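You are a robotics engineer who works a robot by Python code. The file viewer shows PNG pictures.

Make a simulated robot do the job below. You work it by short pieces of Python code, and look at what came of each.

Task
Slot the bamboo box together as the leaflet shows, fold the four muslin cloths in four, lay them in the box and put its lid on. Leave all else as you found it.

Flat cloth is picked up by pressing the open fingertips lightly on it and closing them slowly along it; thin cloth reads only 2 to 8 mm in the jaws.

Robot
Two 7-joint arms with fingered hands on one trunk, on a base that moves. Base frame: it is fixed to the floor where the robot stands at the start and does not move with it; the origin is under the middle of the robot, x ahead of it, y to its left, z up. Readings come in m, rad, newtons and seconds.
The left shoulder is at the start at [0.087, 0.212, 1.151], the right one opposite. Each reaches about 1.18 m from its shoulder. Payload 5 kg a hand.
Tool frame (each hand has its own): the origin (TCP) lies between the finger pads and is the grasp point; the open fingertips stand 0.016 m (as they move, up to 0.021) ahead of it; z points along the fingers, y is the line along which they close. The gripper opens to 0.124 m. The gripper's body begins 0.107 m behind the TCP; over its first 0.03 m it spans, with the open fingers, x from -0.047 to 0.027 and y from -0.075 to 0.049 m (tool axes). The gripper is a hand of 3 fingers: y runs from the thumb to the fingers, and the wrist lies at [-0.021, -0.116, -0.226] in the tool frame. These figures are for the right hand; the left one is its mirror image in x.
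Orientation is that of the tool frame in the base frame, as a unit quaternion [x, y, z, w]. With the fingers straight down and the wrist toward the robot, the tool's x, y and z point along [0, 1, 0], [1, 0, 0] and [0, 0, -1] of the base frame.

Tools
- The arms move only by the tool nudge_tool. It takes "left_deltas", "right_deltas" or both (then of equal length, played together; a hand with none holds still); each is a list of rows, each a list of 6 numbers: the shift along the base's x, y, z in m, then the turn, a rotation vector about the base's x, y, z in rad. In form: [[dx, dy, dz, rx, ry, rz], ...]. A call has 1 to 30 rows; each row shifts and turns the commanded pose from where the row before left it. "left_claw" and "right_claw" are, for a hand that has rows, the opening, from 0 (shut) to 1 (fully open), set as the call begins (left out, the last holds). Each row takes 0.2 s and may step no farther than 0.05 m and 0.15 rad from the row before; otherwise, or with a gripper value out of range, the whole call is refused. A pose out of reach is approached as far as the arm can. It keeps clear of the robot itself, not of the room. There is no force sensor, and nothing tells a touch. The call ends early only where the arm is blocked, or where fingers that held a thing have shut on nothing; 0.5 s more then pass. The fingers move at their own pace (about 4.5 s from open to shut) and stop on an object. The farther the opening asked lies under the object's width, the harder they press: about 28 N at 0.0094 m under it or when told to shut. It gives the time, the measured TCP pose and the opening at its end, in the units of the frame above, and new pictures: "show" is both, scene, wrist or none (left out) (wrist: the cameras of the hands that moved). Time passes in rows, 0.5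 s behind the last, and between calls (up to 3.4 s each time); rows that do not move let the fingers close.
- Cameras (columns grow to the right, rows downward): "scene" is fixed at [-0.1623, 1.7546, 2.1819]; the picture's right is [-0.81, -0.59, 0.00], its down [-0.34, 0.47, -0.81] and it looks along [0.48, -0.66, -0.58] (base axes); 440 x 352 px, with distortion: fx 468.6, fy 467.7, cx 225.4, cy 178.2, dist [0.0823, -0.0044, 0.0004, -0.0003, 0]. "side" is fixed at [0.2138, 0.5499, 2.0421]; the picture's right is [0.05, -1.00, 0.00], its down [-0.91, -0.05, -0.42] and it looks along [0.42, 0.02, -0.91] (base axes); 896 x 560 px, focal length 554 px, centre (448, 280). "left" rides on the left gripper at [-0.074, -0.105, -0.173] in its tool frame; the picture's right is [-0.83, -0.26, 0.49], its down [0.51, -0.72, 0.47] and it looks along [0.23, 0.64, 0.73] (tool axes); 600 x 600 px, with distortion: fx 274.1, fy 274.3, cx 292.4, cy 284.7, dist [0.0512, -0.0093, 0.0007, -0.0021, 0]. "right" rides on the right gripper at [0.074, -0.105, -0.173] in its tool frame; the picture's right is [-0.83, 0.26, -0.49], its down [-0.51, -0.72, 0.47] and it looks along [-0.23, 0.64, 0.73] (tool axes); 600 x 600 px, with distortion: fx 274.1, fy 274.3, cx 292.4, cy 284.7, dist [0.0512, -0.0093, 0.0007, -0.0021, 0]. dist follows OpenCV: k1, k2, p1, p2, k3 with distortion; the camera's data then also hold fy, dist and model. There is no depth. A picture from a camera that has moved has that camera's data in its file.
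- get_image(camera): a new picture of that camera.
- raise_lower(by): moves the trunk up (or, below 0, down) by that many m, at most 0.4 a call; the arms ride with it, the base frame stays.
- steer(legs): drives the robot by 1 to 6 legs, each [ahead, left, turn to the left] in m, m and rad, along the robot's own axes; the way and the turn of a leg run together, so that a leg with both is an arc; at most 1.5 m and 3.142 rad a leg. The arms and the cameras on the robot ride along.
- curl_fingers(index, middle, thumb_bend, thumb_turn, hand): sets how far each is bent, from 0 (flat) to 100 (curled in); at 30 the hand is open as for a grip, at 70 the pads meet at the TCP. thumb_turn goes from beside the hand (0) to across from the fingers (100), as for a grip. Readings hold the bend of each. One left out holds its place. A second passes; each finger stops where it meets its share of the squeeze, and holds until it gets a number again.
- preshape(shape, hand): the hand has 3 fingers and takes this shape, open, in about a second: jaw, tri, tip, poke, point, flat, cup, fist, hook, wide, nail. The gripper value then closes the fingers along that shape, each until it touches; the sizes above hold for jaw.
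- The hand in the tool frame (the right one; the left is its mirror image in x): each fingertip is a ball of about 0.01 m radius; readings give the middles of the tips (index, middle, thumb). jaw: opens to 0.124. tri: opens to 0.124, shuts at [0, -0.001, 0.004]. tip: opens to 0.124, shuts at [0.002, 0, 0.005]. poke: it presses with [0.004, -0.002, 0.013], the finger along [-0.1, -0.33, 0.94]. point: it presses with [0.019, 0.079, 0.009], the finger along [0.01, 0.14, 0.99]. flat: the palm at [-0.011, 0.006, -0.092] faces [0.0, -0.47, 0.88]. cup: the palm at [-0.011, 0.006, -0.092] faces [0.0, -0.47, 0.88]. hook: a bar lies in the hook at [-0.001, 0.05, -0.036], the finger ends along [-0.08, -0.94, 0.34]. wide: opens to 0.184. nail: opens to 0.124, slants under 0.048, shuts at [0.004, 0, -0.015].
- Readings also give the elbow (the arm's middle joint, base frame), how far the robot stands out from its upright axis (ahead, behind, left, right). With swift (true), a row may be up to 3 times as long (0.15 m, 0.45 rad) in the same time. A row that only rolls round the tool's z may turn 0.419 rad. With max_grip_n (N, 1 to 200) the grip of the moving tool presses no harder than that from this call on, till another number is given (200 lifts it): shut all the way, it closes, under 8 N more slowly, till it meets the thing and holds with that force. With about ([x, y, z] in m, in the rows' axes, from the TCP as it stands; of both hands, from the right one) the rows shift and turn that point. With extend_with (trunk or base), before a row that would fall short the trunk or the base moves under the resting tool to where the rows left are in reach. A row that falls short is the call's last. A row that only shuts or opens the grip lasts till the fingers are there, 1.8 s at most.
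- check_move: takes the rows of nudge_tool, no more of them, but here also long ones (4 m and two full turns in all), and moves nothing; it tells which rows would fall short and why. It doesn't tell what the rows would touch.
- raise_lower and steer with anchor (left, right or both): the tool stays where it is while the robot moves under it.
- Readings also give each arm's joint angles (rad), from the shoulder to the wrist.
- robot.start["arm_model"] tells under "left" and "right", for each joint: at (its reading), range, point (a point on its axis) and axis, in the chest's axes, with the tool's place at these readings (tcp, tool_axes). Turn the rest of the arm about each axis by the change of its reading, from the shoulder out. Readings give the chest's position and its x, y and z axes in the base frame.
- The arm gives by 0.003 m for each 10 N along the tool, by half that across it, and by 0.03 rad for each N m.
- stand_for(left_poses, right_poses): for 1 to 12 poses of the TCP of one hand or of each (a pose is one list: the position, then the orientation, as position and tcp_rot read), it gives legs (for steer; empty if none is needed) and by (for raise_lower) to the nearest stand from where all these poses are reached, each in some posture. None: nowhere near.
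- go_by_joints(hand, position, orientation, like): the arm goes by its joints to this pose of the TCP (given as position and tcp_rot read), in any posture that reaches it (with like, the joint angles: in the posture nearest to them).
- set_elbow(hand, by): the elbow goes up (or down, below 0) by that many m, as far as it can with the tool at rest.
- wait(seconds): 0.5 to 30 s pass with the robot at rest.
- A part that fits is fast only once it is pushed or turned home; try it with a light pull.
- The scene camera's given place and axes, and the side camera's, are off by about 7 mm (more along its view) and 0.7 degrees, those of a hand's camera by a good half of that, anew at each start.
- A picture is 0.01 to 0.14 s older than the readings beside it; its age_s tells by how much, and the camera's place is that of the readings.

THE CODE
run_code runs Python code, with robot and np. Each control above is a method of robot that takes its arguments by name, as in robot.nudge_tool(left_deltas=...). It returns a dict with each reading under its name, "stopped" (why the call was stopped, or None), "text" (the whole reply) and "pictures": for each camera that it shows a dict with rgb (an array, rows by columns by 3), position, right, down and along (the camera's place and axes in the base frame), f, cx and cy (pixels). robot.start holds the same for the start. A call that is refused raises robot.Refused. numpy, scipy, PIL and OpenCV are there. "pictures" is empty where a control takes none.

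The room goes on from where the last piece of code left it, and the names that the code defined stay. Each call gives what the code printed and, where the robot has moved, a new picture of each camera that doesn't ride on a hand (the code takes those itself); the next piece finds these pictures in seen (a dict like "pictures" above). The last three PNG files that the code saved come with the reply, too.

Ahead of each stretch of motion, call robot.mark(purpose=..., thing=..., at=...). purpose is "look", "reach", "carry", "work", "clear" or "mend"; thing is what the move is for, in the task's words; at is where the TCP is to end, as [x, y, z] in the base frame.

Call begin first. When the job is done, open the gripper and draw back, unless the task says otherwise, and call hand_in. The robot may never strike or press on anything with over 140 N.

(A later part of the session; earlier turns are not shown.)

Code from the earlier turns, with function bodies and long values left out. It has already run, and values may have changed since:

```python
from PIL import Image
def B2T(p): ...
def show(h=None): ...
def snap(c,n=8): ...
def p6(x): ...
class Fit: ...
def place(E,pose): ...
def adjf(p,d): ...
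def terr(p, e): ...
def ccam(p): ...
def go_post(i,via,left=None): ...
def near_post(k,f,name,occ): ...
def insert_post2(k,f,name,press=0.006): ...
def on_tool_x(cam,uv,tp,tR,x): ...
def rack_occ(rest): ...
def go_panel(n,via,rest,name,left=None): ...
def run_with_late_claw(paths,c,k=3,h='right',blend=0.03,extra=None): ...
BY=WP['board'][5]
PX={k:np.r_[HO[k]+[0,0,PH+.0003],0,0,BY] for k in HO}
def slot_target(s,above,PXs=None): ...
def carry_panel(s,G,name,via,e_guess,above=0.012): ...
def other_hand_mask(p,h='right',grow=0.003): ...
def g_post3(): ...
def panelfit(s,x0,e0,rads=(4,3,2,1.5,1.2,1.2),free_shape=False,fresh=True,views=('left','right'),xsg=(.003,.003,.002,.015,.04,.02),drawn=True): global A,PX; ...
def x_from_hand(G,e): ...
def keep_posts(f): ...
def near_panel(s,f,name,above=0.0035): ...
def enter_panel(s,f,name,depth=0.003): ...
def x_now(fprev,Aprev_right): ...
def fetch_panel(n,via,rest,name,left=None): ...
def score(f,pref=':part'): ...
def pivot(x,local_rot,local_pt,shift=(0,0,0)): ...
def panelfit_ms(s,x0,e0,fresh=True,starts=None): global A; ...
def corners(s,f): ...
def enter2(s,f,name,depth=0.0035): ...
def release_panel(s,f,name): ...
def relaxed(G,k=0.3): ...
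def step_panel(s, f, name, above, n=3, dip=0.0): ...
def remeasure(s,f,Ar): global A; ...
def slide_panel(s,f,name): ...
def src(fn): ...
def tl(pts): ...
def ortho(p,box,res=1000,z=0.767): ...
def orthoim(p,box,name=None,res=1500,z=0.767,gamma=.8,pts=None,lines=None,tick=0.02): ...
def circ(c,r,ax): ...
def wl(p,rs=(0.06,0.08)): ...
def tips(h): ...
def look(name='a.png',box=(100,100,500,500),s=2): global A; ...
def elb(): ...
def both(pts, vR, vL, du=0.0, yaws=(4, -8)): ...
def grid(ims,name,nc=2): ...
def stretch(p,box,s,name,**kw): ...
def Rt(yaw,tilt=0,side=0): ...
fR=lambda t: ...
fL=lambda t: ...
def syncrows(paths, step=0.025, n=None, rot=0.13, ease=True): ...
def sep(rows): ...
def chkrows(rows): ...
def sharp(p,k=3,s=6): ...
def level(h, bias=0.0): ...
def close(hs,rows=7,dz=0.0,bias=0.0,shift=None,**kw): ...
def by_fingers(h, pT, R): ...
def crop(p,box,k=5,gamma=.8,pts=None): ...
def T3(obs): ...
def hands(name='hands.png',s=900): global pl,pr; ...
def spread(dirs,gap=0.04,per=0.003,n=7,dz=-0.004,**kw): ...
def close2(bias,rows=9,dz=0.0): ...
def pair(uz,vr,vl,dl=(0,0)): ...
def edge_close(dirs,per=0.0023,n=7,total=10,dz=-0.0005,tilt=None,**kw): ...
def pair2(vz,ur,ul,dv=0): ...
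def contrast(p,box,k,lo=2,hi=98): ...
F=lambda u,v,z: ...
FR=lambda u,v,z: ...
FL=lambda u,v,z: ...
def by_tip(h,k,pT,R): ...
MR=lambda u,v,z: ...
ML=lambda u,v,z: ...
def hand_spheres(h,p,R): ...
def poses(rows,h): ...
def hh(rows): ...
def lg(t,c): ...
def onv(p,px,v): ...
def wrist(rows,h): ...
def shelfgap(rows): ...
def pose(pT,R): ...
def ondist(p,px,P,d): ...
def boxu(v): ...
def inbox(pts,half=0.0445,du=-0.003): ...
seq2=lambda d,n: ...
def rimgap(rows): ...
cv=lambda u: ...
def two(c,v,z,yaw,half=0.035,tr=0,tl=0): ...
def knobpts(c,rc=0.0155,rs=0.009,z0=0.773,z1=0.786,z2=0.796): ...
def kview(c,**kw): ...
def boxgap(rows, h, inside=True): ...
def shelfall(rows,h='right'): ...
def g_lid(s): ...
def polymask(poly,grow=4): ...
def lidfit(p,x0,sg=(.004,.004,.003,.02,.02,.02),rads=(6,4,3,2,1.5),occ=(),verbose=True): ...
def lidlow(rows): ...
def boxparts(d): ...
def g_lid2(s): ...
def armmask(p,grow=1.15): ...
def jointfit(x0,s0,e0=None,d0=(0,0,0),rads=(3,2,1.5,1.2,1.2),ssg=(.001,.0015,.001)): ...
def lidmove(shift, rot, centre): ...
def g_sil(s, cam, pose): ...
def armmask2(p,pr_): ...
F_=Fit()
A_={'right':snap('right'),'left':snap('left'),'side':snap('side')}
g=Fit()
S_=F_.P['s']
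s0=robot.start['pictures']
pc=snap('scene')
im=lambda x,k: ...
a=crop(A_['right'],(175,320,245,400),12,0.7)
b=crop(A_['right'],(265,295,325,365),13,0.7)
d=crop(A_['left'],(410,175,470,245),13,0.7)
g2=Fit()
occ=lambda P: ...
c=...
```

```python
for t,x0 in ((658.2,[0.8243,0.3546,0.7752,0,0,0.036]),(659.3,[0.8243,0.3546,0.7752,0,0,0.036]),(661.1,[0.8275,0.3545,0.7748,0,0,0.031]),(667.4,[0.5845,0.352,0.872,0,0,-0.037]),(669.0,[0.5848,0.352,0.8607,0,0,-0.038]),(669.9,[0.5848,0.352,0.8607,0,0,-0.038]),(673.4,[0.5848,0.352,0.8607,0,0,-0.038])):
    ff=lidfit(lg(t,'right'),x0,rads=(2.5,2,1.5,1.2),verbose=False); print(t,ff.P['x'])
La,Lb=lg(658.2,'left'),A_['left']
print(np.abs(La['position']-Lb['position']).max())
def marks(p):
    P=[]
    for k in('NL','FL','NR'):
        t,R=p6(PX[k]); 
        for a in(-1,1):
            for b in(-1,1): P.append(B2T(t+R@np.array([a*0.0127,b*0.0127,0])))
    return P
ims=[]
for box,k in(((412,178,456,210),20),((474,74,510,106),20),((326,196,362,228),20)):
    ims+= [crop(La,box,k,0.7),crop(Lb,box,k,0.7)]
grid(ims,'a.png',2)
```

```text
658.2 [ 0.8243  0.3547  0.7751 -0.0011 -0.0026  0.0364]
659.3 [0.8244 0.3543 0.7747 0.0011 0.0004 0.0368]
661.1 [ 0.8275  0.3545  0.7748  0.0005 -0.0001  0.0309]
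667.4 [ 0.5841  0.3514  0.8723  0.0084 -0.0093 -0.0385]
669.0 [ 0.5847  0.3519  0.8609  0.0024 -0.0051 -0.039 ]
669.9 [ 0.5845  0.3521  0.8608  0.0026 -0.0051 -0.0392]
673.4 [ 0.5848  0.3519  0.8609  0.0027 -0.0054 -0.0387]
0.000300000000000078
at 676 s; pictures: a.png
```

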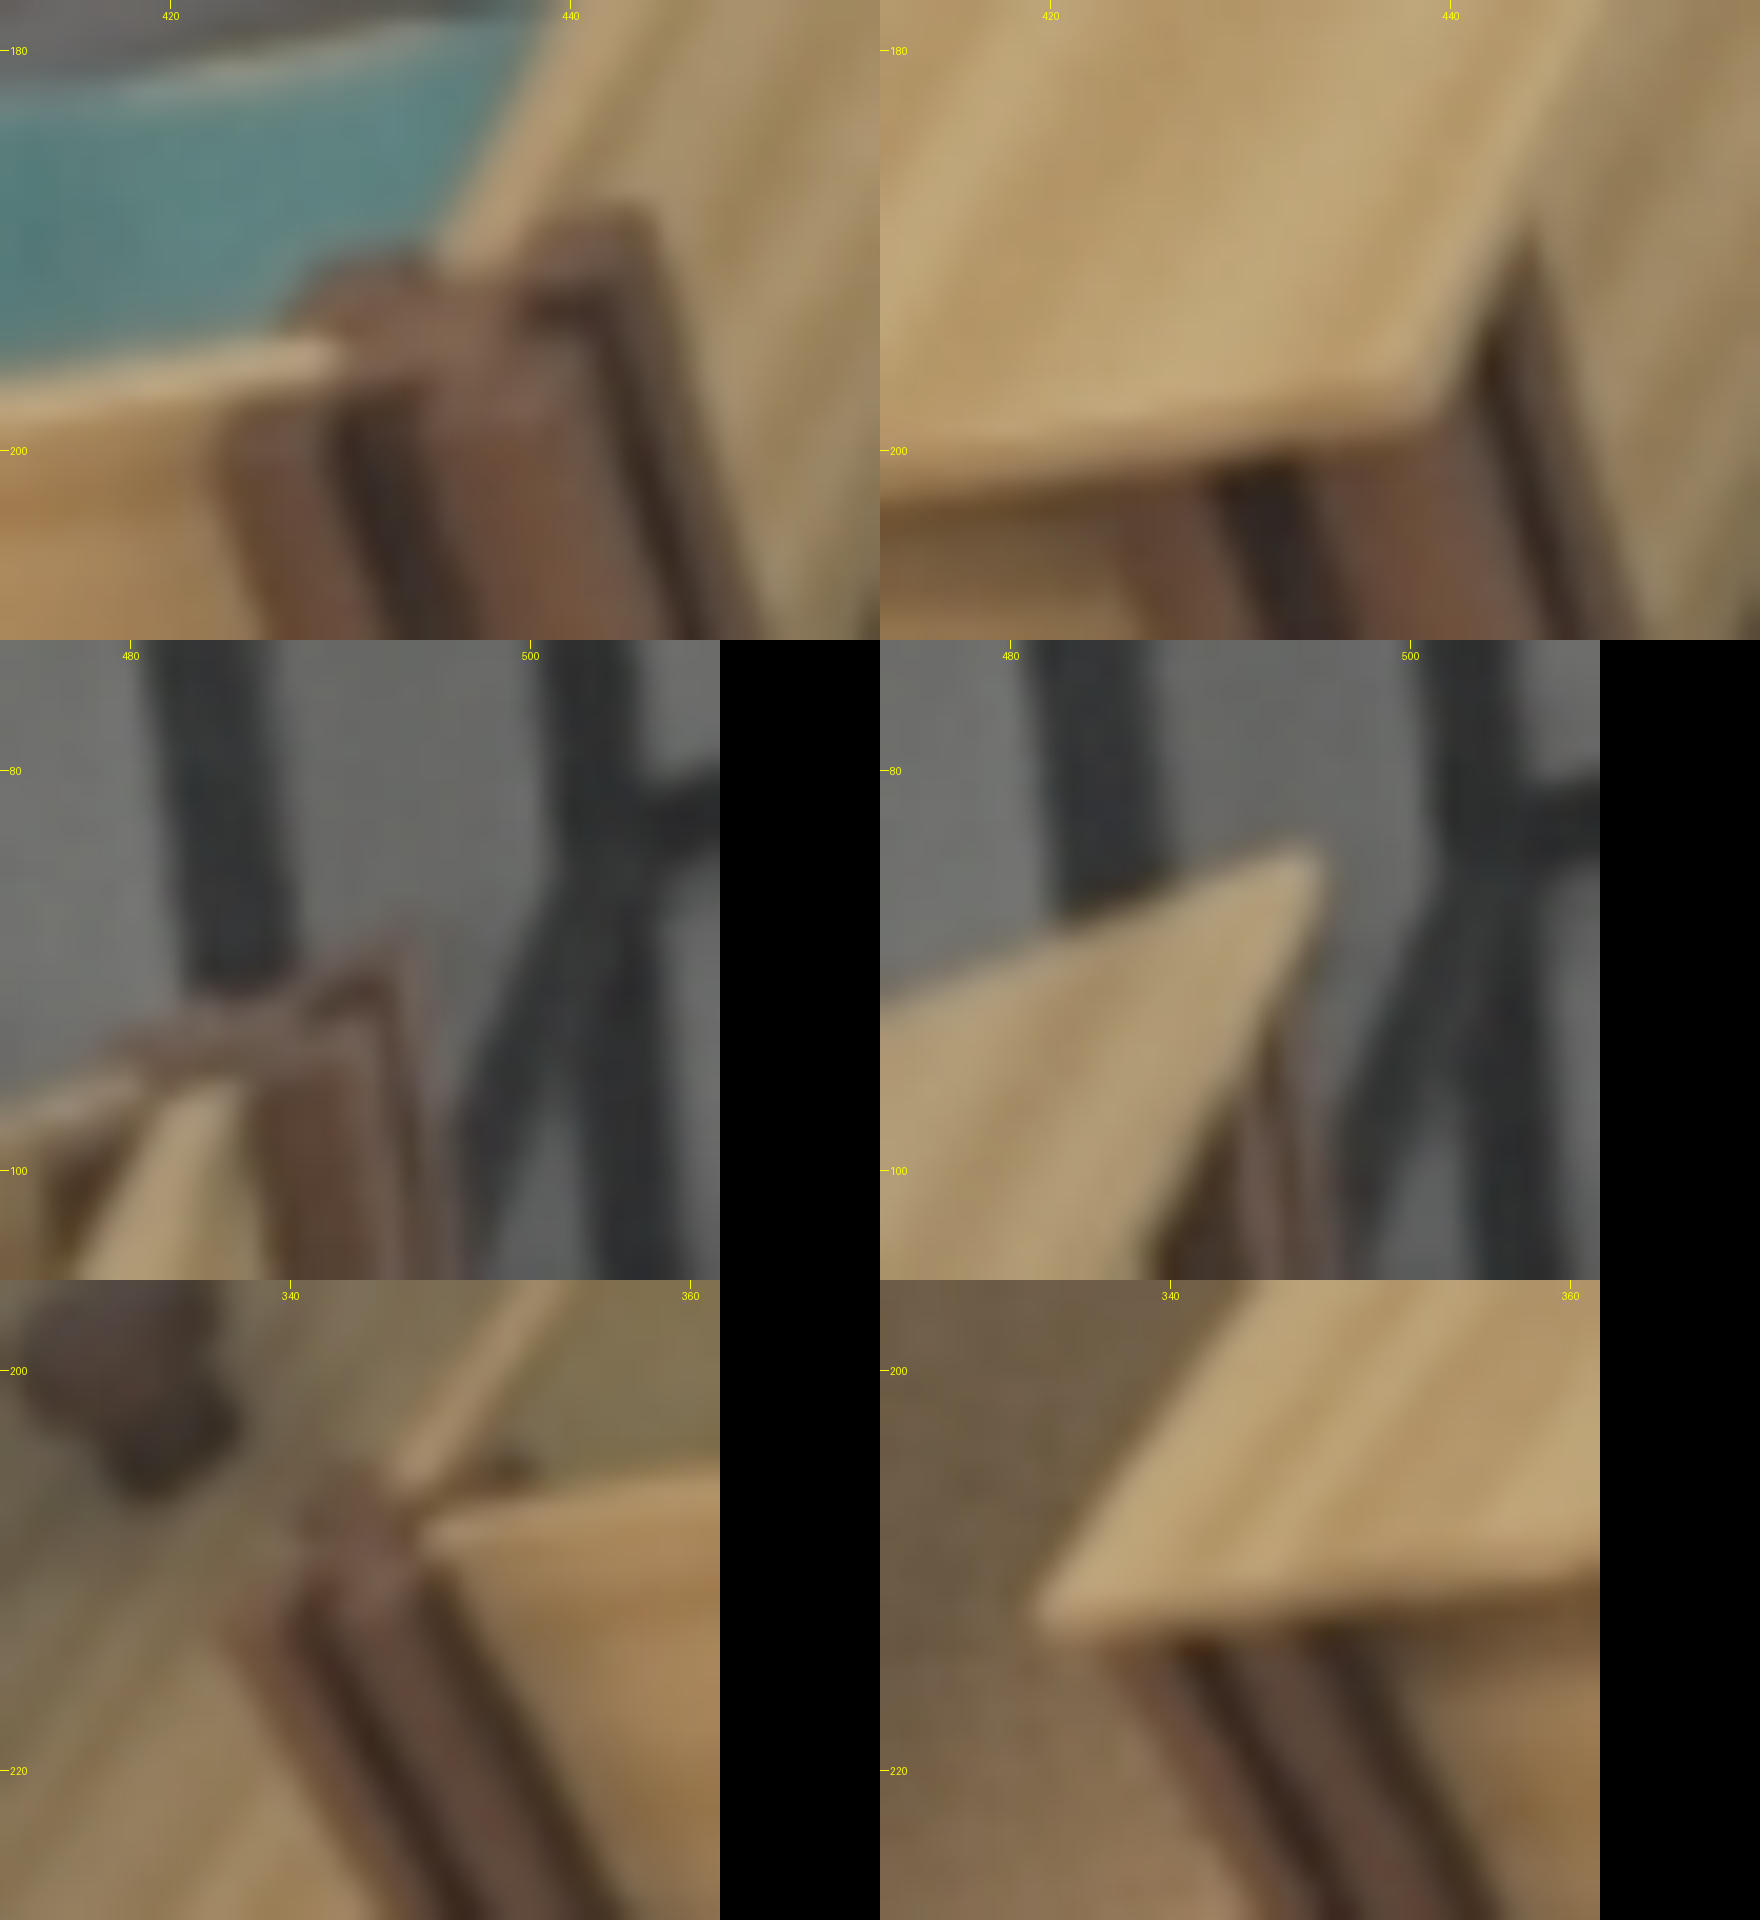

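Request:
hand_in()

```text
Handed in.
```

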